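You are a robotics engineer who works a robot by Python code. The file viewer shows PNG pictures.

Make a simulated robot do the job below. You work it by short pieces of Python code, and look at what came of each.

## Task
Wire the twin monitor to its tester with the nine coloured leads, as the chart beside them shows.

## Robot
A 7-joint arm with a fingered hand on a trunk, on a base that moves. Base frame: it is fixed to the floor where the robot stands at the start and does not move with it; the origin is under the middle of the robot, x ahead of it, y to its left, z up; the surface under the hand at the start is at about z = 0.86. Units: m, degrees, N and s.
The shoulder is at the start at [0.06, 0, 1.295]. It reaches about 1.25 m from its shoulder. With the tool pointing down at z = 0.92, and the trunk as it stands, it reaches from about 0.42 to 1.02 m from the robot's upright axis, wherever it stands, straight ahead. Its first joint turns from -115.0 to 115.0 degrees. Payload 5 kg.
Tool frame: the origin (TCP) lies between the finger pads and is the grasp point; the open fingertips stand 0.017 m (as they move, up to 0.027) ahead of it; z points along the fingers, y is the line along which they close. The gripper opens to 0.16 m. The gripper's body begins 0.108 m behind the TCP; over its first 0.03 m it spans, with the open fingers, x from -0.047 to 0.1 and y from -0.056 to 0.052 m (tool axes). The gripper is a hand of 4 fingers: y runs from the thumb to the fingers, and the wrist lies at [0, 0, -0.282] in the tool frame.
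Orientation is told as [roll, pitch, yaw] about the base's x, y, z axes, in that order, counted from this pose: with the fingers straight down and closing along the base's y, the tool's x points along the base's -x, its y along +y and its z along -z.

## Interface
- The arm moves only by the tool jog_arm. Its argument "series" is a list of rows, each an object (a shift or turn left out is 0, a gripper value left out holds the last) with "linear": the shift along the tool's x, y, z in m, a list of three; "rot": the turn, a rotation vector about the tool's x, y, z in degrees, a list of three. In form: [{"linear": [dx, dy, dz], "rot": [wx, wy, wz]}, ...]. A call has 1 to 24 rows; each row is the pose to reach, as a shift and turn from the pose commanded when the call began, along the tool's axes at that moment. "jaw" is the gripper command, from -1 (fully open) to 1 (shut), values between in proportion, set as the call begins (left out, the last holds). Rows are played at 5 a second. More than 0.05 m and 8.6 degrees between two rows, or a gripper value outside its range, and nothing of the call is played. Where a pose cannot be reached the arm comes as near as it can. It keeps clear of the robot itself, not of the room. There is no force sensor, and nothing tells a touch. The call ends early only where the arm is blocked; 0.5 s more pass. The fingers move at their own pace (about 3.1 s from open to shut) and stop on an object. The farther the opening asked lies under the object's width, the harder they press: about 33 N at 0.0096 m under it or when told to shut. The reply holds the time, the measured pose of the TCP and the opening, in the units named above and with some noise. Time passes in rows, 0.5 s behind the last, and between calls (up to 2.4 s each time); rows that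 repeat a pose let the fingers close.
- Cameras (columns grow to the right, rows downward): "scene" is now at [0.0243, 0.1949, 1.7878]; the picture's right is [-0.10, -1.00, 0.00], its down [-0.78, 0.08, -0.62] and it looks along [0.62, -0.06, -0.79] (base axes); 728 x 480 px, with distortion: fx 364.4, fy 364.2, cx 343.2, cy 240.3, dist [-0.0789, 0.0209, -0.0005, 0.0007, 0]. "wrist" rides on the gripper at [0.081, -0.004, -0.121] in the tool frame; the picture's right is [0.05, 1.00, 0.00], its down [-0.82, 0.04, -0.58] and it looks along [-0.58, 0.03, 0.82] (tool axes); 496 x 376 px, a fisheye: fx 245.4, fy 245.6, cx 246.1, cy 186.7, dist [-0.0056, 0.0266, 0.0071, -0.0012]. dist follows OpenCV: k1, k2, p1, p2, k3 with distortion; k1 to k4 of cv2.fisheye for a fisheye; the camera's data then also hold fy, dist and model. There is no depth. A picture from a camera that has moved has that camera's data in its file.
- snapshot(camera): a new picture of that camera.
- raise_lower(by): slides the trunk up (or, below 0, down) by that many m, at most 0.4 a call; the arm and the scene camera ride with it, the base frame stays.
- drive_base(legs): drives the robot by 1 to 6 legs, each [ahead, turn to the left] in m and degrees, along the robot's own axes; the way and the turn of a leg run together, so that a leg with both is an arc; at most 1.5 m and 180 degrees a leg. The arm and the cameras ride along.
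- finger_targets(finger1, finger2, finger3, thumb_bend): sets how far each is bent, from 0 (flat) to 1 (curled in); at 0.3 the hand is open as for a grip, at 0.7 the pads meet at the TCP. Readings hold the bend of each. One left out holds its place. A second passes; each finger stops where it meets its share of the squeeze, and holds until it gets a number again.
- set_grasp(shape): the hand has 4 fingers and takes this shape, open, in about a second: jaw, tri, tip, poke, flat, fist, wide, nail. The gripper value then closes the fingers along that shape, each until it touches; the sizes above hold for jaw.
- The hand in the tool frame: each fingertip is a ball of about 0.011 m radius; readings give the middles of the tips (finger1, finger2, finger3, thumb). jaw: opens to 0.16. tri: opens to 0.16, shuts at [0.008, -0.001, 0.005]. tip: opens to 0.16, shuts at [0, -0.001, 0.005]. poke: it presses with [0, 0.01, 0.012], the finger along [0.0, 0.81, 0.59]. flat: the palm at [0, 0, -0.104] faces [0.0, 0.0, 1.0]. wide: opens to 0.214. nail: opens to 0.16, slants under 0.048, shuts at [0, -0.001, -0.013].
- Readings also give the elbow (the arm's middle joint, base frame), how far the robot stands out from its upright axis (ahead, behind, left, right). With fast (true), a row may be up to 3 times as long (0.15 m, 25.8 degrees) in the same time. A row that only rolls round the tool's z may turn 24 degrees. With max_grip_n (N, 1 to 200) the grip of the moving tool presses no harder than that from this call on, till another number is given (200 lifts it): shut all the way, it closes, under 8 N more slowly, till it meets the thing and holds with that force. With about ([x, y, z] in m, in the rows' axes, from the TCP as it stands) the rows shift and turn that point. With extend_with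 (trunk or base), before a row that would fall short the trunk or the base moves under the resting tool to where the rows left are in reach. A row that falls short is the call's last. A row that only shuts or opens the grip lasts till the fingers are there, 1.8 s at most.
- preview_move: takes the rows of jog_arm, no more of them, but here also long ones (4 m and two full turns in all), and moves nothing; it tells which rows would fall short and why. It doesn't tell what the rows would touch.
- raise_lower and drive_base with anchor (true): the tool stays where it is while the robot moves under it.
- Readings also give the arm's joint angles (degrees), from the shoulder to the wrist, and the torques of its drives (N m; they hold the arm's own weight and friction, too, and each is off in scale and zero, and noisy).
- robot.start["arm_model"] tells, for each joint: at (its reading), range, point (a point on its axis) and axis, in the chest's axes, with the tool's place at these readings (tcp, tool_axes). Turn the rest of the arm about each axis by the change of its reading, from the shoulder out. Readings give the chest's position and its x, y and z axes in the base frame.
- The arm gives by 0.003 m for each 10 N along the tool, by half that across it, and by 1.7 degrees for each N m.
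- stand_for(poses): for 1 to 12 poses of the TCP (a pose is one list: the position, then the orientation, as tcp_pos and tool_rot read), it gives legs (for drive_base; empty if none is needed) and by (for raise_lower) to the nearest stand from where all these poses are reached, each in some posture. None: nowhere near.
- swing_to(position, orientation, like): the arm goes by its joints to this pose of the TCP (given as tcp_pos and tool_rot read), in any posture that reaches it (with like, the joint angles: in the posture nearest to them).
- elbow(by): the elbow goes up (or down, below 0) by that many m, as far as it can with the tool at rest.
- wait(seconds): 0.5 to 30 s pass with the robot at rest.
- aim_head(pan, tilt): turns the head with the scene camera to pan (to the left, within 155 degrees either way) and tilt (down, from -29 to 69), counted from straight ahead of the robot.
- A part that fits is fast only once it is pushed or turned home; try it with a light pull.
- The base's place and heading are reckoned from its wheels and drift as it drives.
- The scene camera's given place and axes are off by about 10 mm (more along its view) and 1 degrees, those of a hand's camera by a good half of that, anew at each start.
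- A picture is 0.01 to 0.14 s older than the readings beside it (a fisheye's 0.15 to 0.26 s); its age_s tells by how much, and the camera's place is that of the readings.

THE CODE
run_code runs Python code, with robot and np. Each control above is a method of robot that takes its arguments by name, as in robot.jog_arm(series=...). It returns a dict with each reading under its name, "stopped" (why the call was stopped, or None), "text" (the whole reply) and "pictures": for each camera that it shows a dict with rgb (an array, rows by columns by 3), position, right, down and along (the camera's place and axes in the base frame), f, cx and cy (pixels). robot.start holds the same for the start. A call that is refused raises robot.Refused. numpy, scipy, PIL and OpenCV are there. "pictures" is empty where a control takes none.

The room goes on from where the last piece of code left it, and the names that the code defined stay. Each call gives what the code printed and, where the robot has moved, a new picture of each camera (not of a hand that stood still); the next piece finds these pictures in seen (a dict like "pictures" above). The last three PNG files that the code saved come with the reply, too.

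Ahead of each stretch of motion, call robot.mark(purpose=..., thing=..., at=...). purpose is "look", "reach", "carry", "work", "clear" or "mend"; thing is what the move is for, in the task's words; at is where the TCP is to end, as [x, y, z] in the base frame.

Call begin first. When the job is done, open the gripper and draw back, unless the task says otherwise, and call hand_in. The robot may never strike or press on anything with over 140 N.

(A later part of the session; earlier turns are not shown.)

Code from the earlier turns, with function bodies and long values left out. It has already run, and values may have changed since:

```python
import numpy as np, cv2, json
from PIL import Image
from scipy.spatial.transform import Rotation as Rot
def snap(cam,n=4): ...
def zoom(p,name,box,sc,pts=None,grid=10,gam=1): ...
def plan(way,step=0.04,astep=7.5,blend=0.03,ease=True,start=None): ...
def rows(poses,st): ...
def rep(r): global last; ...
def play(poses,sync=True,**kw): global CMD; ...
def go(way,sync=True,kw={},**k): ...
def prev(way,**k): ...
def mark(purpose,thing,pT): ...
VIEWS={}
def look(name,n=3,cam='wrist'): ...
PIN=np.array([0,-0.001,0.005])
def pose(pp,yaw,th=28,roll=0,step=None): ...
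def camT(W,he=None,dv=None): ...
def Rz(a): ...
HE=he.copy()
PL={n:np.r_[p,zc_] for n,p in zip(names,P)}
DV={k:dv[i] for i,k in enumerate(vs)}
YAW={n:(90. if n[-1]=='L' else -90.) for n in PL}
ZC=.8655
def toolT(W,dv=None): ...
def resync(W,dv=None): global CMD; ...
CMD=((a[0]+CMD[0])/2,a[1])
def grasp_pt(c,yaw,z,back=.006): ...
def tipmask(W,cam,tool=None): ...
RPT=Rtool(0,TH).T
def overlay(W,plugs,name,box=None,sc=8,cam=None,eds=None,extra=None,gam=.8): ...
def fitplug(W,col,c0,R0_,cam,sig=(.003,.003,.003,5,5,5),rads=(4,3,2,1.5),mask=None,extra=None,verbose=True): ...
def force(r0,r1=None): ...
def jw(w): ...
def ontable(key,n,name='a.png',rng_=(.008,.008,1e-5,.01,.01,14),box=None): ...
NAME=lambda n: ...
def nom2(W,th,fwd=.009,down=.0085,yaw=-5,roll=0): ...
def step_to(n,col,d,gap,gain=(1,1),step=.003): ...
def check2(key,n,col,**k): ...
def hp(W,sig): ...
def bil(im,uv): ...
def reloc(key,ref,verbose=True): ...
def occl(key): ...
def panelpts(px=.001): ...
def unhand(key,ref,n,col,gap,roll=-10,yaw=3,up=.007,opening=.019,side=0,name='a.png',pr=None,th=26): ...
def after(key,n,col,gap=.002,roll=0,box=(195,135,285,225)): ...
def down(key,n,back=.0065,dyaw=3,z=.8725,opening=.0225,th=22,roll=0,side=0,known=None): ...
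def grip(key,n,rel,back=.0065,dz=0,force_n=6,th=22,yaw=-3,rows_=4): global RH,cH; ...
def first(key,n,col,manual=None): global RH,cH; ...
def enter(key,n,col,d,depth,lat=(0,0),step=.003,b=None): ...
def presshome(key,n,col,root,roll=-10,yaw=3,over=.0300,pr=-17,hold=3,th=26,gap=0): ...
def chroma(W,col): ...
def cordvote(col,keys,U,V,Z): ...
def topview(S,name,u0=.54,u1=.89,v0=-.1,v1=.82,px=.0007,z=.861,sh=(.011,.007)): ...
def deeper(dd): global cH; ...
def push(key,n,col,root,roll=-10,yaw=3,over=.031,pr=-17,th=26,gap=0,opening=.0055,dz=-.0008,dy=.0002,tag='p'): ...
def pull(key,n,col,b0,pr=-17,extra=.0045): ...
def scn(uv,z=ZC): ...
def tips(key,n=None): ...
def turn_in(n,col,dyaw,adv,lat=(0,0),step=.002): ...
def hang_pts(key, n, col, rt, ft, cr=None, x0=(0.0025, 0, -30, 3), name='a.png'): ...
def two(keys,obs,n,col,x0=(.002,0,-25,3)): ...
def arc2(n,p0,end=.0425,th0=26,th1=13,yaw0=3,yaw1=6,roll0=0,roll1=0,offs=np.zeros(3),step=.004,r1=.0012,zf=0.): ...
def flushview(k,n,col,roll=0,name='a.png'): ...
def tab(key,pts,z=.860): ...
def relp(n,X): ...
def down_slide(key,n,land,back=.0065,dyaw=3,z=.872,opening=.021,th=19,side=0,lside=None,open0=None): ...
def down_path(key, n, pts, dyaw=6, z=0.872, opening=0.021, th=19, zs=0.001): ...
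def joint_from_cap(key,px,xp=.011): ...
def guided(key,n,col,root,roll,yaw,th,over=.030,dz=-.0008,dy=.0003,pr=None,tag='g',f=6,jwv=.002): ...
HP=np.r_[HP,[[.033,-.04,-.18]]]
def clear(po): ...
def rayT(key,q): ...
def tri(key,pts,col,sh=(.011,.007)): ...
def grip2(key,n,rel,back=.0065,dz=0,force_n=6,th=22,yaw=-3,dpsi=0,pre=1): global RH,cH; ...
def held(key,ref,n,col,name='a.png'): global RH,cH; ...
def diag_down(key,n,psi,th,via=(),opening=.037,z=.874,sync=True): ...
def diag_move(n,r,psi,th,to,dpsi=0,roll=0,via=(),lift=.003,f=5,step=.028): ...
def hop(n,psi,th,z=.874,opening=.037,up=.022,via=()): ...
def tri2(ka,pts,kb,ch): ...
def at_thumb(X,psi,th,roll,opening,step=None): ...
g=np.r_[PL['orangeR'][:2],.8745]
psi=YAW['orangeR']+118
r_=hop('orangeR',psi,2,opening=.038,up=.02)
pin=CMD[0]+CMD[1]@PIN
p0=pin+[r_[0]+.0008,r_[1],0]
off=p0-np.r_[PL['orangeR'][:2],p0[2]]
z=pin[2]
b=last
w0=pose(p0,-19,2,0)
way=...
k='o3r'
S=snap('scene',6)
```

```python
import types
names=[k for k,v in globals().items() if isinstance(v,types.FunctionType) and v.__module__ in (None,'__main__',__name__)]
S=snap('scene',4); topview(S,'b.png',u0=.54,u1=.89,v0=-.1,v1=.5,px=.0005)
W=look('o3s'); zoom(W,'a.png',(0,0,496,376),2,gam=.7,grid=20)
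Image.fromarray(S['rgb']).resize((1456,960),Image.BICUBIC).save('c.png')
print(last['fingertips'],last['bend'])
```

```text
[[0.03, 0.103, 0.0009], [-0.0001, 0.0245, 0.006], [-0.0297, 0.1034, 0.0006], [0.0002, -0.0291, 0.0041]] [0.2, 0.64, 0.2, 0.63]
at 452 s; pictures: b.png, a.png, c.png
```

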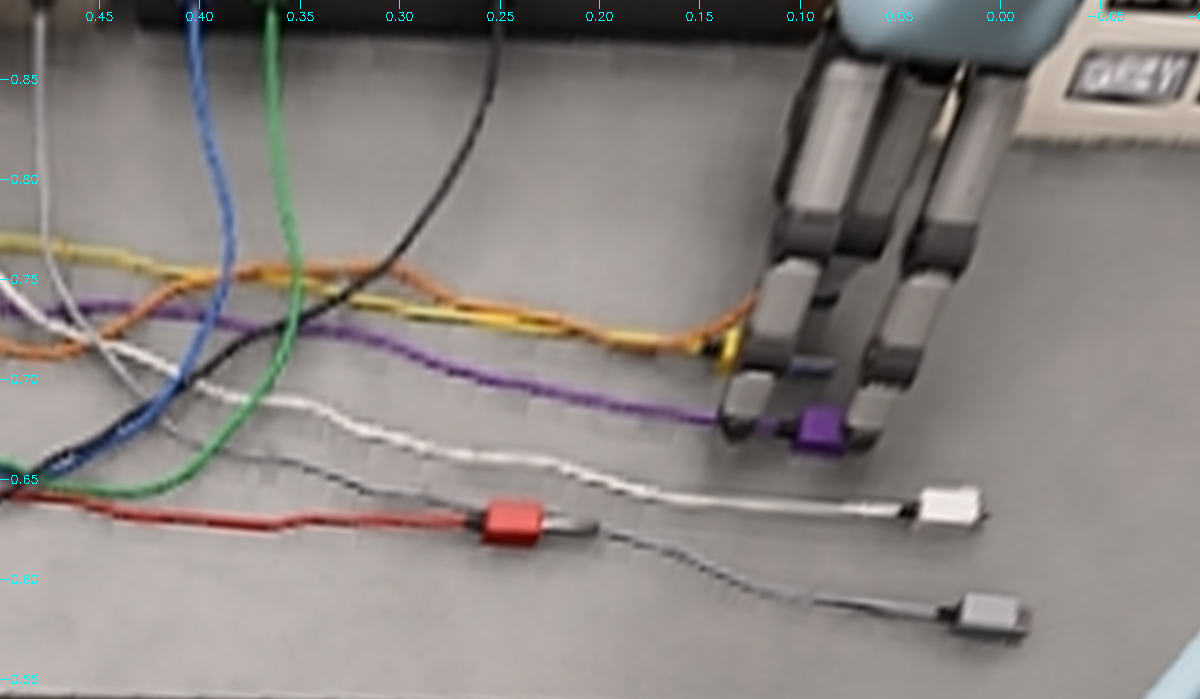

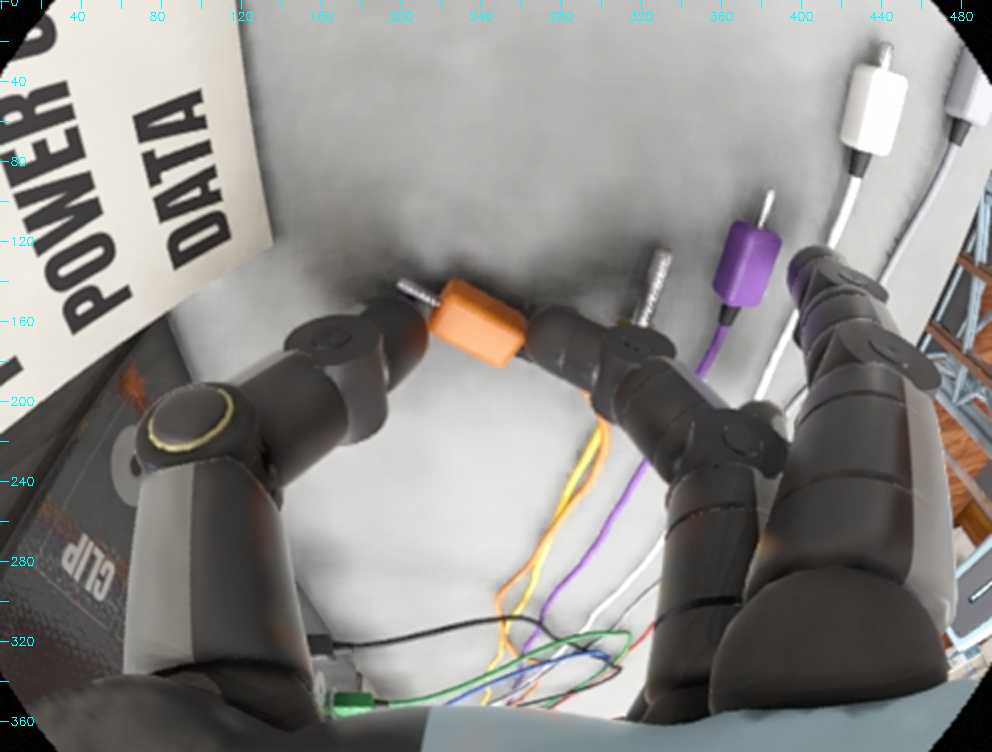

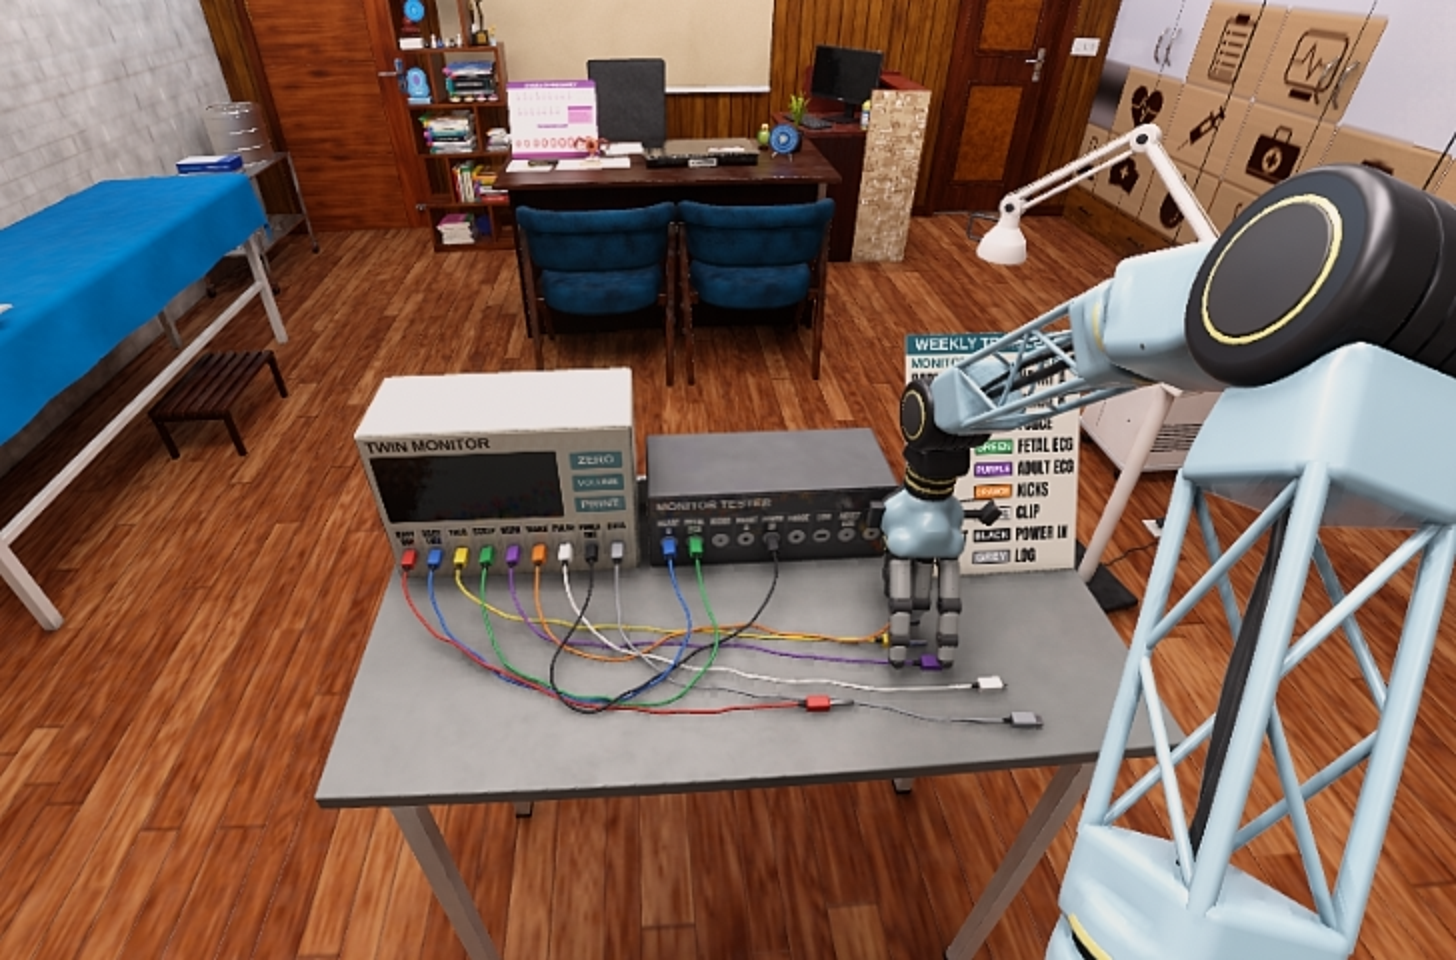

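```python
b=last; p,R=CMD
mark('carry',NAME('orangeR'),p+[0,0,-.0025]); play([(p+[0,0,-.0025],R)],sync=False); force(b)
p,R=CMD
g=grasp_pt(np.array([.7635,.1025,ZC]),-38,.8915,.0085)
way=[(p+[0,0,.010],R,.006),(p+[0,0,.022],R,.012),pose(np.r_[g[:2]+[-.002,0],.903],40,5,0),pose(np.r_[g[:2],.899],-15,14,0),pose(g,-29,16,0,step=.008)]
po=[CMD]+plan(way); clear(po); print(len(po))
prev(way)
```

```text
t 452.8 T [0.7633 0.1032 0.882 ] q [35.2, 37.8, 29.6, 102.8, -21.0, 50.6, -172.4] bend [0.2, 0.63, 0.2, 0.63] stop None []
   err mm [-1.4784  1.5429  2.4349] deg 1.93
   force on hand (u,v,z) N [ 0.4 -0.2  2.5]
panel clearance mm [23 23 23 23 24 28 33 12 19 27 35 44 52 54 60 67 74 63 48 35 24 20] 
lowest [0.862 0.863 0.869 0.877 0.883 0.885 0.887 0.888 0.889 0.89  0.891 0.891 0.89  0.889 0.889 0.888 0.888 0.887 0.887 0.884 0.881 0.88 ]
22
21 rows
would fall short: row 2, 3 (row 2: the arm would meet the robot's body; short by 0.003 m and 0.0 degrees; another posture of the arm reaches the last pose; with extend_with the robot looks for a place from which the rows are in reach)
fingertips at the last pose, as now bent (base frame): [[0.798, -0.144, 0.888], [0.749, -0.213, 0.892], [0.83, -0.192, 0.905], [0.706, -0.241, 0.894]]
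at 453 s; pictures: scene, wrist
```

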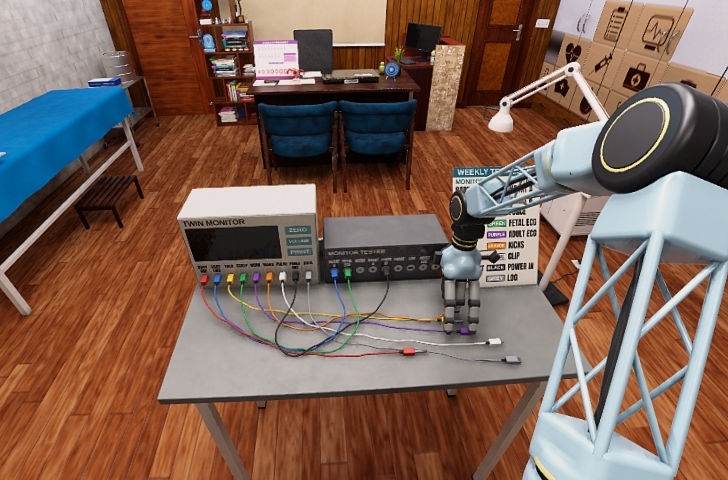

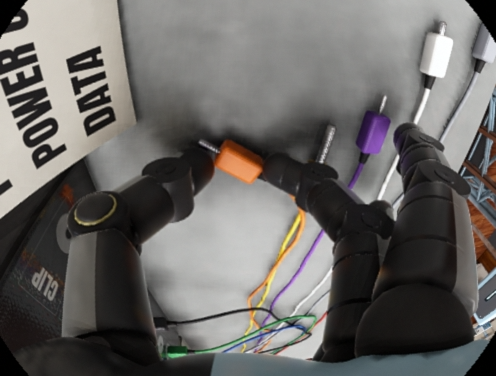

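```python
W=look('o3t'); 
for k in('o3s','o3t'):
    a=toolT(VIEWS[k],np.zeros(6)); print(k,a[0],Rot.from_matrix(a[1]@RPT.T).as_euler('xyz',degrees=True).round(1),VIEWS[k]['rd']['joint angles'])
print(CMD[0],Rot.from_matrix(CMD[1]@RPT.T).as_euler('xyz',degrees=True).round(1))
DV['o3t']=np.zeros(6); X=tips('o3t')
cam=camT(W,HE,DV['o3t']); m=tipmask(W,None)
c,R,ed=fitplug(W,'orange',PL['orangeR'],Rz(YAW['orangeR']),cam,sig=(.003,.003,.005,8,8,5),mask=m,rads=(2.5,2,1.5)); print(c,Rot.from_matrix(R).as_euler('xyz',degrees=True))
overlay(W,[('orange',c,R)],'a.png',(180,120,300,210),8,cam,[ed],gam=.6)
```

```text
o3s [0.7643 0.103  0.883 ] [  6.  -32.   83.9] [35.3, 37.7, 29.7, 102.7, -20.9, 50.9, -172.6]
o3t [0.7654 0.1034 0.8802] [  5.8 -31.9  83.9] [35.2, 37.8, 29.6, 102.8, -21.0, 50.6, -172.4]
[0.7648 0.1016 0.8796] [  5.9 -31.9  85.9]
tips T [[0.6612, 0.0789, 0.8871], [0.7405, 0.1051, 0.8763], [0.6641, 0.1385, 0.8896], [0.7921, 0.1021, 0.8746]] hand ypr [  5.8 -31.9  83.9]
fit orange n 59 res 0.12 d mm [ 2.1 -0.8  0.9] deg [-3.6  2.  -1.3] tip sd [0.2 0.8 1.6]
[0.7651 0.1013 0.8709] [ -3.6459   1.9914 -34.7411]
at 453 s; pictures: a.png
```

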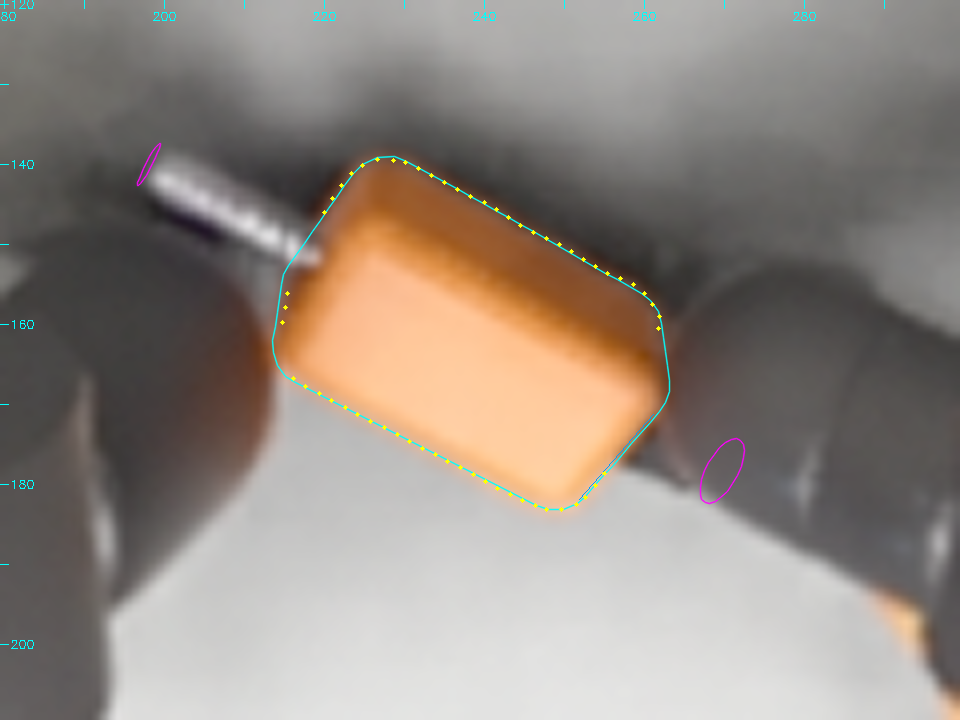

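```python
a=toolT(VIEWS['o3t'],DV['o3t']); pin=a[0]+a[1]@PIN; print(pin)
def at(pin,R): return (np.array(pin)-R@PIN,R)
R1=Rz(-1.5)@a[1]
w0=at(pin+[0,0,-.0035],R1)
g=grasp_pt(np.array([.765,.1013,ZC]),-38,.8915,.0085)
way=[at(pin+[0,0,.008],Rz(-4)@a[1])+(.007,),at(pin+[0,0,.020],Rz(-12)@a[1])+(.012,),pose(np.r_[g[:2]+[-.002,0],.902],35,5,0),pose(np.r_[g[:2],.899],-15,14,0),pose(g,-29,16,0,step=.008)]
po=[w0,w0]+plan(way,start=w0); clear(po); print(len(po))
print(robot.preview_move(series=rows(po,CMD))['text'])
```

```text
[0.766  0.1036 0.8751]
panel clearance mm [23 23 23 23 24 28  6 13 22 31 40 49 51 57 64 72 61 47 33 22 19] 
lowest [0.859 0.859 0.861 0.867 0.876 0.882 0.885 0.886 0.888 0.889 0.89  0.89  0.889 0.888 0.888 0.888 0.887 0.887 0.884 0.881 0.88 ]
21
every row is in reach
fingertips at the last pose, as now bent (base frame): [[0.799, -0.145, 0.888], [0.75, -0.214, 0.892], [0.831, -0.193, 0.905], [0.707, -0.242, 0.894]]
at 453 s; pictures: scene, wrist
```

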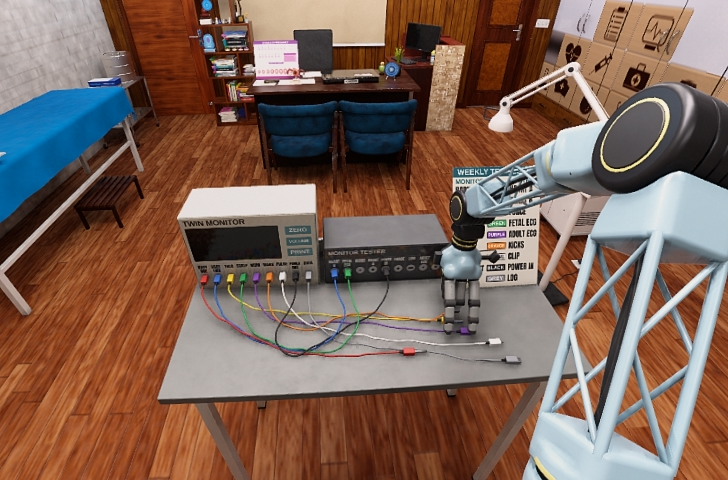

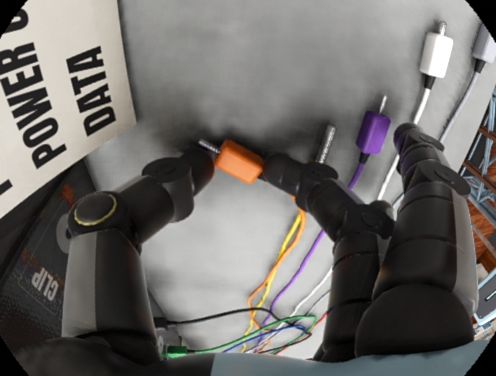

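```python
mark('reach',NAME('orangeR'),way[-1][0]); b=last
play(po,sync=False,jaw=jw(.036),max_grip_n=30)
W=look('o4'); DV['o4']=np.zeros(6); PL['orangeR']=np.array([.765,.1013,ZC]); YAW['orangeR']=-38
ontable('o4','orangeR',rng_=(.008,.008,1e-5,.01,.01,18),box=(150,110,350,290)); tips('o4')
```

```text
t 457.5 T [0.7557 0.109  0.8974] q [2.9, 25.2, -8.0, 119.2, -6.3, 21.0, -63.2] bend [0.02, 0.61, 0.02, 0.61] stop None []
   err mm [-1.8706  0.8798  1.0937] deg 1.58
fit orange n 21 res 0.42 d mm [1.9 0.4 0. ] deg [ 0.1  0.2 -2.5] tip sd [0.6 0.4 0.8]
   orangeR [0.7698 0.0976 0.8649] -58.1 pinch [0.7567 0.1085 0.891 ] tool-CMD [-1.5  2.  -0.5] 1.68
tips T [[0.7916, 0.234, 0.9021], [0.7718, 0.1328, 0.8902], [0.8409, 0.2039, 0.9191], [0.7416, 0.0829, 0.8906]] hand ypr [  0.1 -45.9 -30.8]
at 458 s; pictures: scene, wrist, a.png
```

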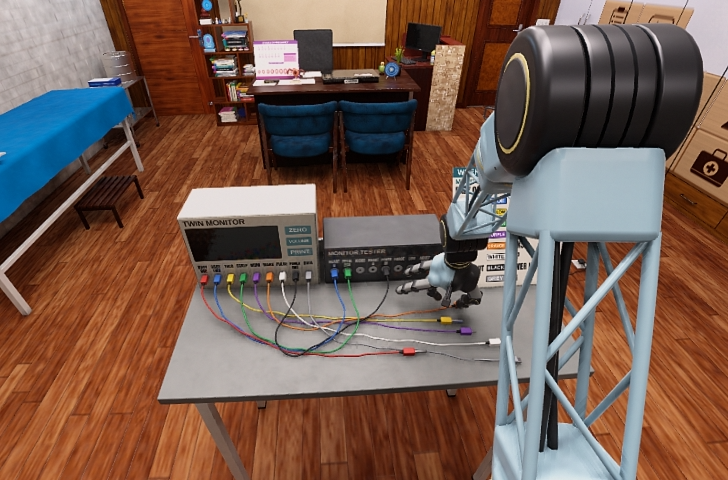

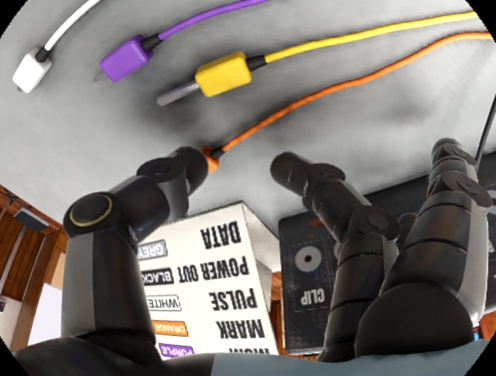

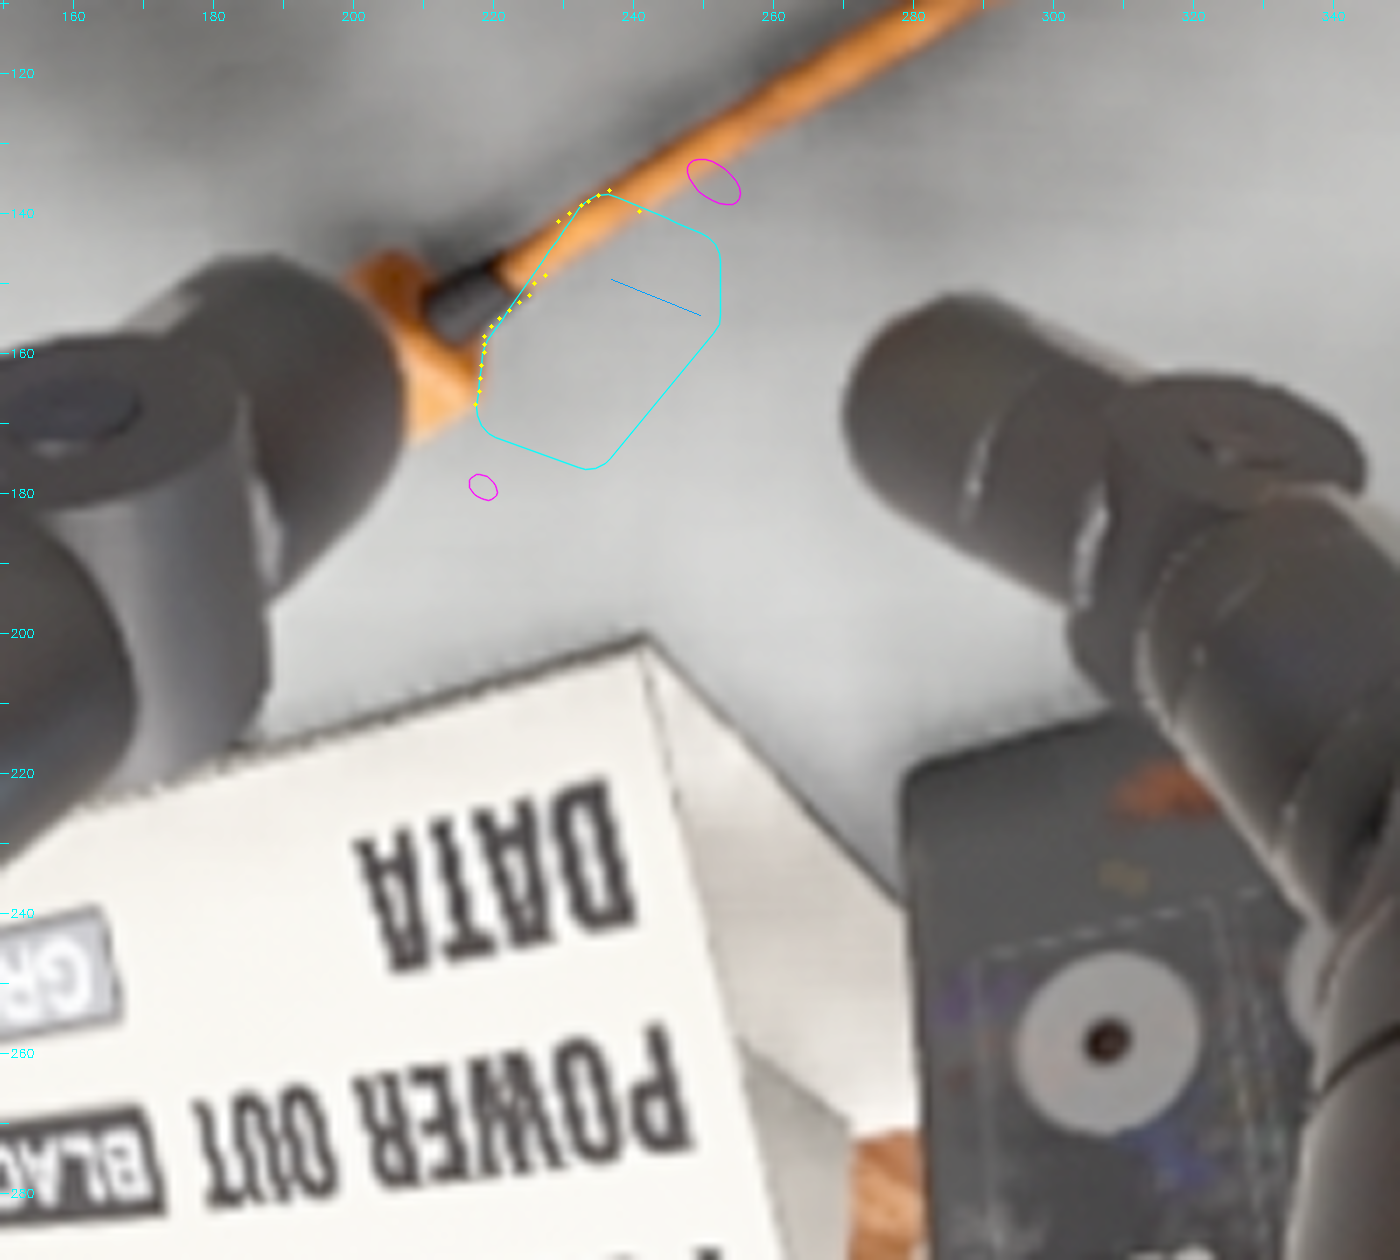

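```python
print(tab('o4',[(222,149),(250,131),(283,111),(330,92),(390,72),(440,40)],z=.8625).round(4))
print(tab('o4',[(211,157)],z=ZC).round(4), tab('o4',[(205,146)],z=.859).round(4))
print('yellow',tab('o4',[(157,101),(222,73),(265,60),(330,43),(400,28)],z=ZC).round(4))
X=tab('o4',[(211,157)],z=ZC)[0]
PL['orangeR']=X+.014*Rz(-75)[:,0]; YAW['orangeR']=-75
ontable('o4','orangeR',rng_=(.005,.005,1e-5,.01,.01,14),box=(150,110,270,210))
S=snap('scene',4); topview(S,'b.png',u0=.54,u1=.89,v0=-.1,v1=.5,px=.0005)
```

```text
[[0.7601 0.0927 0.8625]
 [0.7551 0.1179 0.8625]
 [0.7502 0.1437 0.8625]
 [0.7494 0.1753 0.8625]
 [0.7497 0.2156 0.8625]
 [0.7384 0.2525 0.8625]]
[[0.761  0.0828 0.8649]] [[0.7541 0.0815 0.859 ]]
yellow [[0.7039 0.0809 0.8649]
 [0.7093 0.1248 0.8649]
 [0.7134 0.1489 0.8649]
 [0.7184 0.1844 0.8649]
 [0.7228 0.2253 0.8649]]
fit orange n 12 res 0.23 d mm [ 0.5 -1.   0.1] deg [ 0.  -0.4  0.8] tip sd [0.8 0.7 0.8]
   orangeR [0.7674 0.065  0.8649] -63.8 pinch [0.7567 0.1085 0.891 ] tool-CMD [-1.5  2.  -0.5] 1.68
at 458 s; pictures: a.png, b.png
```

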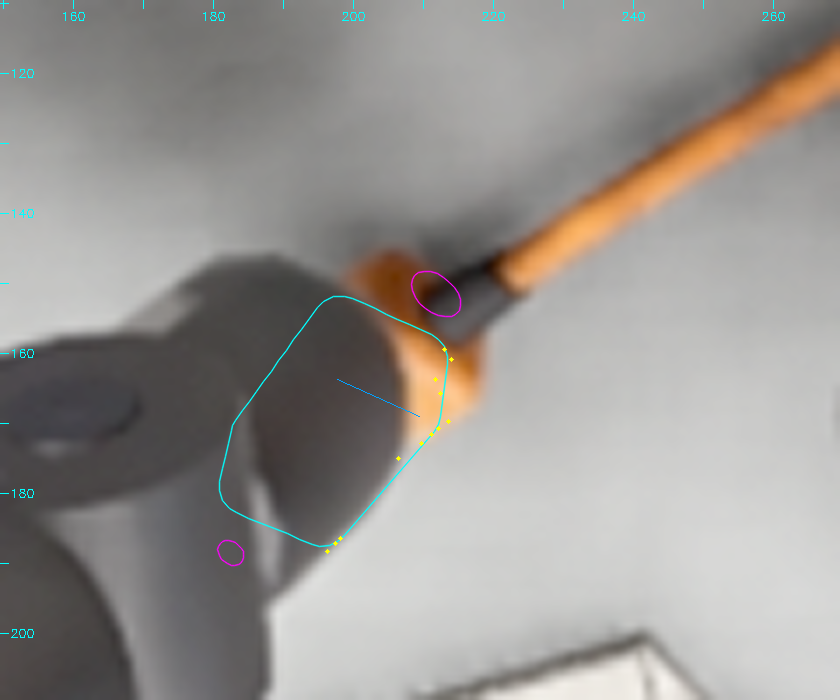

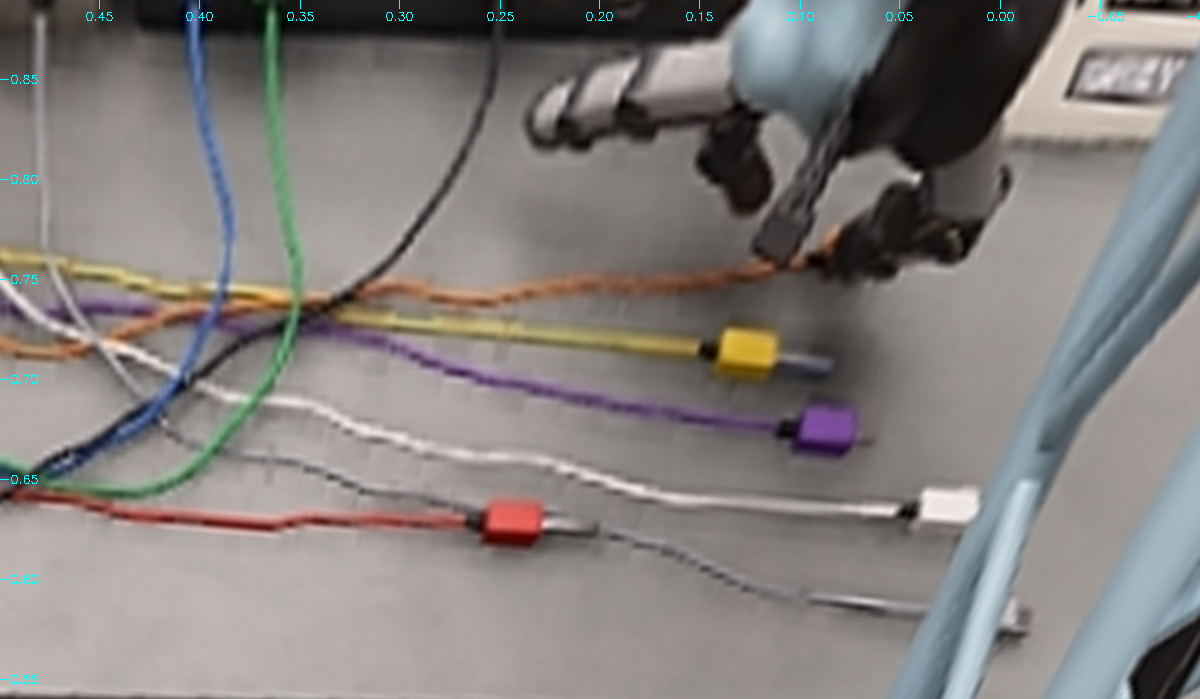

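```python
seenb=set()
for k,W in VIEWS.items():
    rd=W.get('rd',{})
    if 'bend' in rd:
        key=tuple(rd['bend'])
        if key in seenb: continue
        seenb.add(key); print(k,rd['bend'],np.round(rd['fingertips'],4).tolist(),rd.get('grip_width'))
print(HP.round(3))
print(last['text'])
```

```text
4, 0.0041], [-0.0003, 0.0114, 0.0063], [-0.0282, 0.0938, 0.005], [-0.0009, -0.0131, 0.0034]] 0.002
g6u [0.02, 0.65, 0.04, 0.65] [[0.0307, 0.1237, -0.0138], [0.0003, 0.02, 0.0082], [-0.0299, 0.1209, -0.0109], [0.0004, -0.0223, 0.003]] 0.0176
g8p [0.23, 0.71, 0.23, 0.68] [[0.0315, 0.0998, 0.0032], [-0.0001, 0.0101, 0.0034], [-0.0302, 0.1002, 0.003], [-0.0002, -0.0153, 0.0023]] 0.0086
g8pq [0.27, 0.7, 0.27, 0.68] [[0.0293, 0.0952, 0.0038], [-0.0001, 0.0101, 0.0049], [-0.0306, 0.0947, 0.0046], [-0.0002, -0.0153, 0.0023]] 0.0074
kr6 [0.26, 0.68, 0.23, 0.67] [[0.0299, 0.0962, 0.0038], [-0.0005, 0.0152, 0.0059], [-0.0302, 0.099, 0.0032], [0.0001, -0.0182, 0.0041]] 0.011
kr6u [0.02, 0.65, 0.03, 0.66] [[0.0295, 0.1228, -0.015], [-0.0001, 0.0199, 0.0068], [-0.0301, 0.1215, -0.0129], [-0.0001, -0.0223, 0.0042]] 0.0177
kr7 [0.01, 0.67, 0.01, 0.67] [[0.0305, 0.1239, -0.014], [0.0004, 0.0167, 0.0074], [-0.0298, 0.125, -0.0145], [-0.0008, -0.0203, 0.0035]] 0.013
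kr8 [0.22, 0.69, 0.25, 0.7] [[0.0294, 0.1, 0.0033], [-0.0003, 0.0113, 0.0067], [-0.0296, 0.0969, 0.0044], [-0.0004, -0.0132, 0.0039]] 0.0
kr11 [0.01, 0.68, 0.03, 0.68] [[0.03, 0.1256, -0.0152], [-0.0003, 0.0132, 0.007], [-0.03, 0.1239, -0.0143], [0.0004, -0.0175, 0.004]] 0.0067
kr11q [0.26, 0.71, 0.23, 0.68] [[0.0298, 0.096, 0.0044], [0.0007, 0.0099, 0.0054], [-0.0301, 0.1002, 0.0017], [-0.0003, -0.0152, 0.0032]] 0.0067
br1 [0.0, 0.67, 0.02, 0.67] [[0.0302, 0.1246, -0.0146], [-0.0001, 0.0166, 0.0067], [-0.0297, 0.1229, -0.0128], [-0.0004, -0.0178, 0.0042]] 0.0129
br1d [0.0, 0.65, 0.02, 0.65] [[0.0302, 0.1246, -0.0146], [-0.0002, 0.0206, 0.0061], [-0.0297, 0.1229, -0.0128], [0.0002, -0.0216, 0.0041]] 0.0216
br2 [0.13, 0.68, 0.13, 0.67] [[0.0293, 0.1128, -0.0044], [0.0004, 0.016, 0.0054], [-0.0302, 0.1111, -0.0025], [0.0003, -0.0196, 0.0043]] 0.0122
br3 [0.17, 0.67, 0.17, 0.67] [[0.0286, 0.1081, -0.0024], [0.0004, 0.016, 0.0054], [-0.0303, 0.1068, -0.002], [0.0003, -0.0196, 0.0043]] 0.0116
br6u [0.02, 0.65, 0.02, 0.66] [[0.0303, 0.1233, -0.0145], [-0.0003, 0.0194, 0.0064], [-0.0295, 0.123, -0.0148], [0.0001, -0.0222, 0.0045]] 0.0171
br6up [0.23, 0.69, 0.16, 0.68] [[0.0297, 0.099, 0.003], [-0.0002, 0.0114, 0.0059], [-0.0295, 0.1072, -0.0011], [-0.0003, -0.0167, 0.0035]] 0.008
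br6upq [0.22, 0.7, 0.22, 0.68] [[0.0305, 0.1002, 0.0026], [-0.0003, 0.0094, 0.0052], [-0.0303, 0.1014, 0.0018], [-0.0007, -0.0146, 0.0036]] 0.0044
gr1 [0.02, 0.65, 0.02, 0.65] [[0.0301, 0.1244, -0.0148], [0.0001, 0.0205, 0.0055], [-0.0311, 0.1244, -0.0159], [0.0003, -0.0232, 0.0044]] 0.0215
gr2 [0.13, 0.68, 0.12, 0.66] [[0.0298, 0.1124, -0.0052], [0.0002, 0.016, 0.0058], [-0.0305, 0.1114, -0.0046], [0.0008, -0.019, 0.0043]] 0.0134
gr7 [0.19, 0.67, 0.19, 0.67] [[0.0306, 0.1046, 0.0002], [-0.0006, 0.0157, 0.0059], [-0.0298, 0.1039, -0.0012], [0.0, -0.0179, 0.0045]] 0.0123
gr7up [0.01, 0.67, 0.03, 0.69] [[0.0295, 0.125, -0.0157], [-0.0006, 0.0158, 0.0073], [-0.0301, 0.1212, -0.0118], [0.0001, -0.0161, 0.0043]] 0.0071
gr8 [0.01, 0.69, 0.03, 0.68] [[0.0295, 0.125, -0.0157], [-0.0002, 0.0123, 0.0044], [-0.0301, 0.1212, -0.0118], [-0.0001, -0.0174, 0.0039]] 0.0082
gr8g [0.22, 0.69, 0.24, 0.7] [[0.0301, 0.0997, 0.003], [-0.0005, 0.012, 0.0065], [-0.0299, 0.0988, 0.0033], [0.0, -0.0121, 0.004]] 0.0
y1 [0.02, 0.56, 0.01, 0.56] [[0.0292, 0.1242, -0.0146], [0.0, 0.0402, 0.0052], [-0.0302, 0.1249, -0.0148], [-0.0002, -0.0417, 0.0045]] 0.0571
y4 [0.12, 0.67, 0.12, 0.67] [[0.03, 0.1125, -0.0045], [0.0003, 0.0178, 0.0066], [-0.0298, 0.1128, -0.0048], [0.0002, -0.0184, 0.0036]] 0.0119
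y5 [0.17, 0.67, 0.16, 0.67] [[0.0298, 0.1082, -0.0019], [0.0005, 0.0177, 0.0071], [-0.0297, 0.1076, -0.0017], [0.0002, -0.0184, 0.0036]] 0.0113
y8ug [0.24, 0.7, 0.27, 0.7] [[0.0294, 0.0982, 0.0032], [0.0002, 0.0111, 0.0066], [-0.0299, 0.0936, 0.0057], [0.0002, -0.0145, 0.0045]] 0.0
y9 [0.25, 0.7, 0.25, 0.7] [[0.0304, 0.097, 0.0028], [-0.0008, 0.0096, 0.0068], [-0.0303, 0.0966, 0.0035], [0.0002, -0.0145, 0.0045]] 0.0
r1 [0.01, 0.66, 0.01, 0.66] [[0.03, 0.1244, -0.0145], [-0.0004, 0.0187, 0.006], [-0.0297, 0.1254, -0.0152], [-0.0002, -0.0203, 0.0034]] 0.0175
r2 [0.13, 0.68, 0.09, 0.66] [[0.0301, 0.1108, -0.0032], [-0.0002, 0.0155, 0.0064], [-0.0298, 0.1163, -0.0073], [0.0003, -0.0205, 0.0045]] 0.0133
r3 [0.15, 0.67, 0.15, 0.66] [[0.0297, 0.109, -0.0028], [-0.0003, 0.0156, 0.0063], [-0.0302, 0.1099, -0.0037], [0.0003, -0.0205, 0.0045]] 0.0126
r6u [0.03, 0.65, 0.01, 0.65] [[0.03, 0.1222, -0.0124], [0.0003, 0.0194, 0.0069], [-0.0297, 0.1252, -0.0149], [0.0001, -0.0222, 0.0036]] 0.0188
r6ug [0.23, 0.7, 0.25, 0.69] [[0.0306, 0.0991, 0.0034], [-0.0002, 0.0104, 0.0061], [-0.0302, 0.0962, 0.0034], [0.0001, -0.0148, 0.0035]] 0.0022
r7 [0.23, 0.7, 0.27, 0.68] [[0.0306, 0.0991, 0.0034], [-0.0002, 0.0104, 0.0061], [-0.03, 0.0947, 0.0042], [0.0001, -0.0148, 0.0035]] 0.0023
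r7q [0.23, 0.7, 0.27, 0.69] [[0.0306, 0.0991, 0.0034], [-0.0002, 0.0104, 0.0071], [-0.03, 0.0947, 0.0042], [-0.0004, -0.0139, 0.0034]] 0.0007
e1 [0.01, 0.61, 0.02, 0.61] [[0.03, 0.1237, -0.0146], [-0.0007, 0.0294, 0.0063], [-0.0297, 0.1238, -0.0141], [-0.0001, -0.0308, 0.0039]] 0.0373
greyRdm [0.15, 0.63, 0.15, 0.63] [[0.03, 0.109, -0.0042], [0.0008, 0.0248, 0.0059], [-0.0307, 0.1104, -0.0031], [-0.0004, -0.0268, 0.0047]] 0.0283
whiteRdd [0.02, 0.6, 0.02, 0.61] [[0.0297, 0.1249, -0.015], [0.0013, 0.0303, 0.0069], [-0.0298, 0.1247, -0.0154], [-0.0002, -0.0318, 0.0031]] 0.0378
whiteRdm [0.23, 0.63, 0.21, 0.63] [[0.0301, 0.0999, 0.0018], [0.0002, 0.0239, 0.0066], [-0.0308, 0.1019, 0.0006], [-0.0003, -0.0269, 0.004]] 0.0273
purpleRdd [0.01, 0.6, 0.02, 0.61] [[0.0298, 0.1248, -0.0147], [-0.0001, 0.0297, 0.0068], [-0.0307, 0.1256, -0.0148], [0.0001, -0.0327, 0.0046]] 0.037
purpleRdm [0.21, 0.63, 0.23, 0.63] [[0.0297, 0.1011, 0.0022], [0.0003, 0.0242, 0.0075], [-0.0303, 0.1006, 0.0021], [-0.001, -0.0266, 0.0037]] 0.0264
yellowRdd [0.03, 0.6, 0.02, 0.6] [[0.029, 0.1217, -0.0109], [-0.0004, 0.0294, 0.0056], [-0.0293, 0.1234, -0.0132], [-0.0001, -0.0321, 0.0044]] 0.0396
yellowRdm [0.11, 0.64, 0.12, 0.62] [[0.0301, 0.1113, -0.0046], [0.0, 0.0245, 0.0067], [-0.0294, 0.11, -0.0026], [0.0003, -0.0285, 0.0035]] 0.0298
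o1r [0.02, 0.61, 0.01, 0.61] [[0.0295, 0.1249, -0.0151], [0.0006, 0.029, 0.0058], [-0.0299, 0.1245, -0.015], [-0.0005, -0.0311, 0.0045]] 0.0367
o2r [0.02, 0.61, 0.01, 0.6] [[0.0295, 0.1249, -0.0151], [0.0006, 0.029, 0.0058], [-0.0299, 0.1245, -0.015], [-0.0005, -0.0311, 0.0045]] 0.0371
orangeRdd [0.02, 0.6, 0.01, 0.6] [[0.0295, 0.1249, -0.0151], [-0.0001, 0.0298, 0.0063], [-0.0299, 0.1245, -0.015], [0.0003, -0.0311, 0.0035]] 0.0384
o3r [0.2, 0.64, 0.2, 0.63] [[0.03, 0.103, 0.0009], [-0.0001, 0.0245, 0.006], [-0.0297, 0.1034, 0.0006], [0.0002, -0.0291, 0.0041]] 0.0273
o3t [0.2, 0.63, 0.2, 0.63] [[0.03, 0.103, 0.0009], [-0.0001, 0.0245, 0.006], [-0.0297, 0.1034, 0.0006], [0.0001, -0.0271, 0.0033]] 0.0275
[[ 0.03   0.124 -0.015]
 [-0.03   0.124 -0.015]
 [ 0.03   0.097  0.005]
 [-0.03   0.097  0.005]
 [-0.03   0.095 -0.045]
 [-0.03   0.06  -0.08 ]
 [ 0.    -0.066 -0.05 ]
 [-0.038  0.045 -0.11 ]
 [-0.038 -0.045 -0.11 ]
 [ 0.     0.02   0.006]
 [ 0.    -0.022  0.005]
 [ 0.09  -0.015 -0.12 ]
 [ 0.09   0.01  -0.12 ]
 [ 0.    -0.048 -0.2  ]
 [ 0.     0.048 -0.2  ]
 [ 0.033 -0.04  -0.18 ]]
time_s: 457.5
tcp_pos: [0.729, -0.227, 0.8974]
tool_rot: [0.1, -16.1, -56.1]
grip_width: 0.0352
shape: tip
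bend: [0.02, 0.61, 0.02, 0.61]
fingertips: [[0.0297, 0.1248, -0.0148], [-0.0003, 0.0276, 0.006], [-0.0305, 0.1241, -0.0153], [0.0001, -0.0307, 0.0054]]
joint angles: [2.9, 25.2, -8.0, 119.2, -6.3, 21.0, -63.2]
joint torques: [-3.06, -22.19, -3.39, -11.22, 0.02, 0.0, 0.07]
elbow: [0.4503, 0.0311, 1.5173]
joints allow a turn about the tool's z of: [200.0, -140.0]
trunk travel left (down, up): [-0.437, 0.553]
robot x, y, heading: [0.1791, 0.1826, -25.2]
stands out: [0.776, 0.31, 0.35, 0.35]
chest position: [0.1769, 0.1807, 1.0819]
chest axes: [[0.9046, -0.4264, 0.0], [0.4264, 0.9046, 0.0002], [0.0, -0.0002, 1.0]]
head pan, tilt: [-5.0, 38.0]
at 458 s; pictures: none, as the robot has not moved
```

```python
for px in[(321,173),(374,219)]: print(joint_from_cap('o4',px))
print('chart corner, wedge base, tester corner',tab('o4',[(242,201),(183,216),(277,238),(279,220),(311,212)],z=.858).round(4))
resync(VIEWS['o4'],DV['o4'])
PL['orangeR']=np.array([.7633,.069,ZC]); YAW['orangeR']=-81
g=grasp_pt(PL['orangeR'],-81,.872,.0085); p,R=pose(g,-71,14,1.5)
for nm,t in [('f1',[.03,.103,.001]),('f1 dip',[.03,.095,-.025]),('f3',[-.03,.026,.006]),('f3 dip',[-.03,.05,-.012]),('f3 pip',[-.03,.072,-.045]),('thumb',[0,-.022,.005])]: print(nm,(p+R@t).round(4))
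prev([pose(g+[0,0,.019],-71,14,1.5),pose(g,-71,14,1.5)])
```

```text
[ 0.      0.0432 -0.0143]
[ 0.      0.0594 -0.05  ]
chart corner, wedge base, tester corner [[0.8283 0.0708 0.858 ]
 [0.8235 0.0016 0.858 ]
 [0.9169 0.0697 0.858 ]
 [0.8778 0.0882 0.858 ]
 [0.8795 0.1234 0.858 ]]
f1 [0.8506 0.1397 0.8713]
f1 dip [0.8403 0.1428 0.8964]
f3 [0.7969 0.0584 0.879 ]
f3 dip [0.8177 0.0702 0.8971]
f3 pip [0.8351 0.0846 0.9297]
thumb [0.7421 0.0706 0.8715]
8 rows
every row is in reach
fingertips at the last pose, as now bent (base frame): [[0.849, -0.239, 0.889], [0.749, -0.262, 0.873], [0.841, -0.297, 0.903], [0.691, -0.255, 0.873]]
at 458 s; pictures: scene, wrist
```

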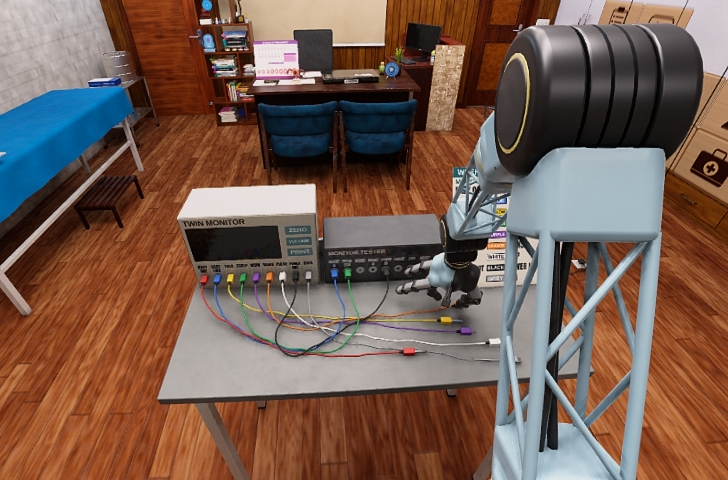

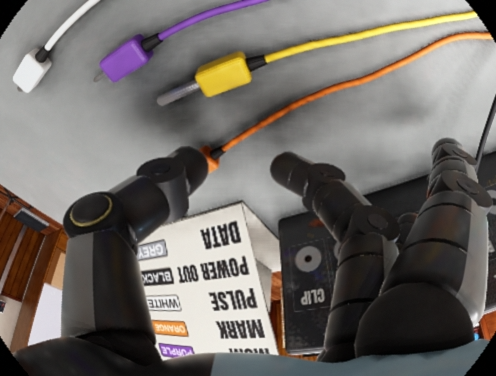

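```python
g=grasp_pt(PL['orangeR'],-81,.8905,.0085); w=pose(g,-71,14,1.5,step=.012)
mark('reach',NAME('orangeR'),w[0])
r=robot.finger_targets(finger1=.2,finger2=.645,finger3=.6,thumb_bend=.645); rep(r); print(r['fingertips'])
go([w],sync=False)
W=look('o5'); DV['o5']=np.zeros(6)
ontable('o5','orangeR',rng_=(.006,.006,1e-5,.01,.01,12)); tips('o5')
```

```text
t 458.8 T [0.7551 0.1093 0.897 ] q [3.1, 25.2, -8.0, 119.2, -6.4, 21.0, -63.4] bend [0.2, 0.64, 0.39, 0.64] stop None []
[[0.0295, 0.1047, 0.0006], [-0.0008, 0.0236, 0.0063], [-0.0302, 0.0726, 0.0125], [0.0002, -0.0247, 0.005]]
t 460.8 T [0.7625 0.0783 0.8968] q [-10.0, 30.6, -24.6, 112.6, 1.3, 30.9, -30.2] bend [0.2, 0.64, 0.6, 0.64] stop None []
   err mm [ 0.0744 -0.5432  1.424 ] deg 0.12
fit orange n 59 res 0.13 d mm [ 0.2  0.2 -0.3] deg [ 1.  -0.2  1.9] tip sd [0.4 0.2 0.5]
   orangeR [0.7636 0.0718 0.8645] -78.8 pinch [0.7619 0.0767 0.8914] tool-CMD [-0.1 -0.7  0.9] 0.12
tips T [[0.8522, 0.1391, 0.8912], [0.7855, 0.0836, 0.8909], [0.8013, 0.0592, 0.8987], [0.7394, 0.0691, 0.8907]] hand ypr [  2.1 -44.1 -72.5]
at 461 s; pictures: scene, wrist, a.png
```

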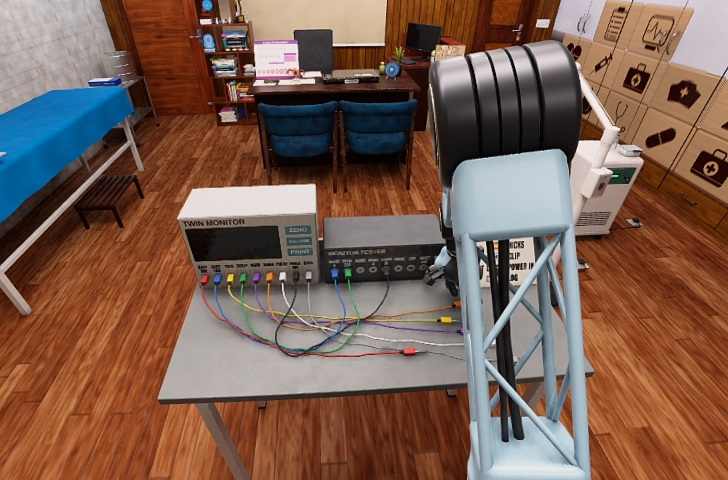

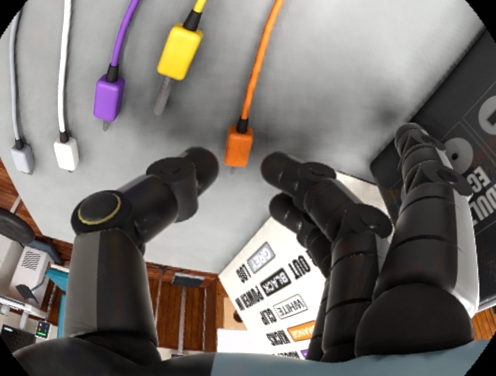

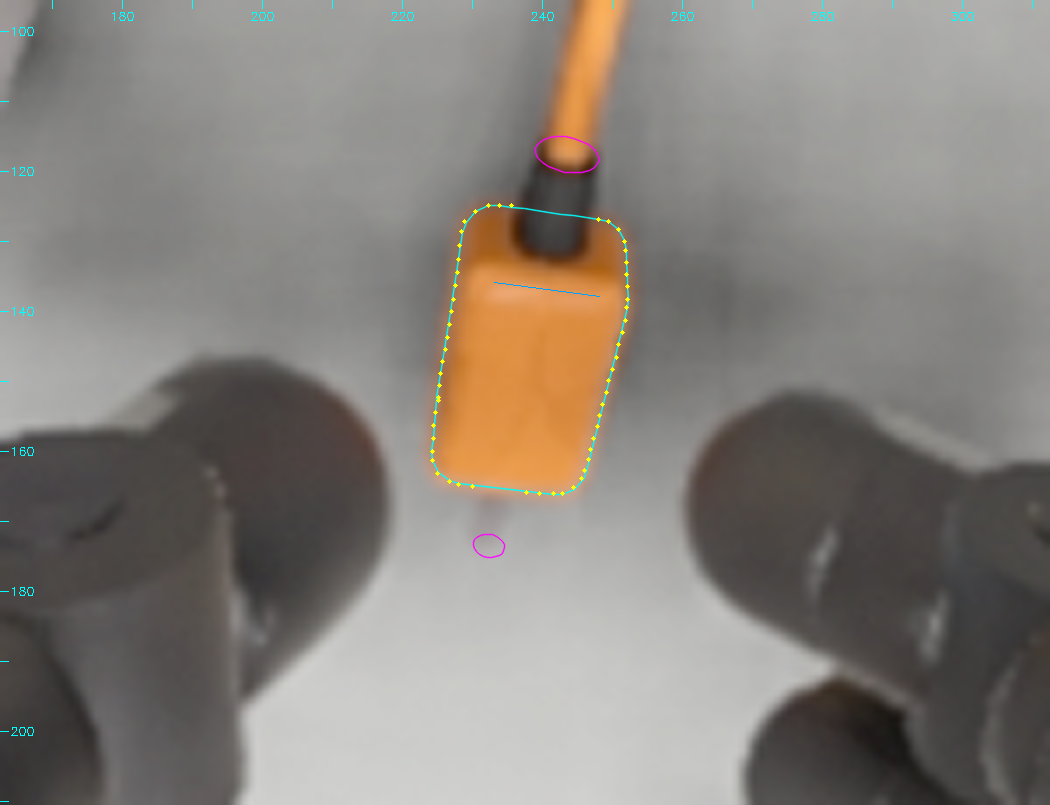

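```python
n='orangeR'; resync(VIEWS['o5'],DV['o5']); yw=YAW[n]+7; g=grasp_pt(PL[n],YAW[n],.8722,.0085); b=last
way=[pose(g+[0,0,.008],yw,14,1.5,step=.007),pose(g,yw,14,1.5,step=.004)]
mark('reach',NAME(n),way[-1][0]); go(way,sync=False,kw=dict(max_grip_n=6)); force(b)
k='o5d'; W=look(k); DV[k]=np.zeros(6); c,R=ontable(k,n,rng_=(.0025,.0025,1e-5,.01,.01,3)); a=toolT(W,DV[k])
rel=Rz(YAW[n]).T@(c-a[0]-a[1]@PIN); print('   plug from pinch (fwd,left,up)',(rel*1000).round(1),'bend',last['bend']); tips(k)
```

```text
t 462.2 T [0.7612 0.0801 0.8802] q [-10.2, 32.1, -24.5, 112.7, 1.7, 29.7, -29.0] bend [0.2, 0.64, 0.6, 0.64] stop None []
   err mm [-1.2193 -1.4533  3.124 ] deg 0.35
   force on hand (u,v,z) N [-1.5  0.2  6. ]
fit orange n 57 res 0.19 d mm [ 0.3 -0.  -0.5] deg [ 0.8 -0.1 -0.3] tip sd [0.4 0.2 0.4]
   orangeR [0.763  0.0722 0.8644] -79.0 pinch [0.7615 0.0804 0.8743] tool-CMD [-0.4  0.3  2.1] 0.32
   plug from pinch (fwd,left,up) [  8.4  -0.1 -10. ] bend [0.2, 0.64, 0.6, 0.64]
tips T [[0.853, 0.1413, 0.8738], [0.7853, 0.087, 0.8738], [0.8007, 0.0623, 0.8815], [0.7394, 0.074, 0.8753]] hand ypr [  1.7 -44.  -73.3]
at 462 s; pictures: scene, wrist, a.png
```

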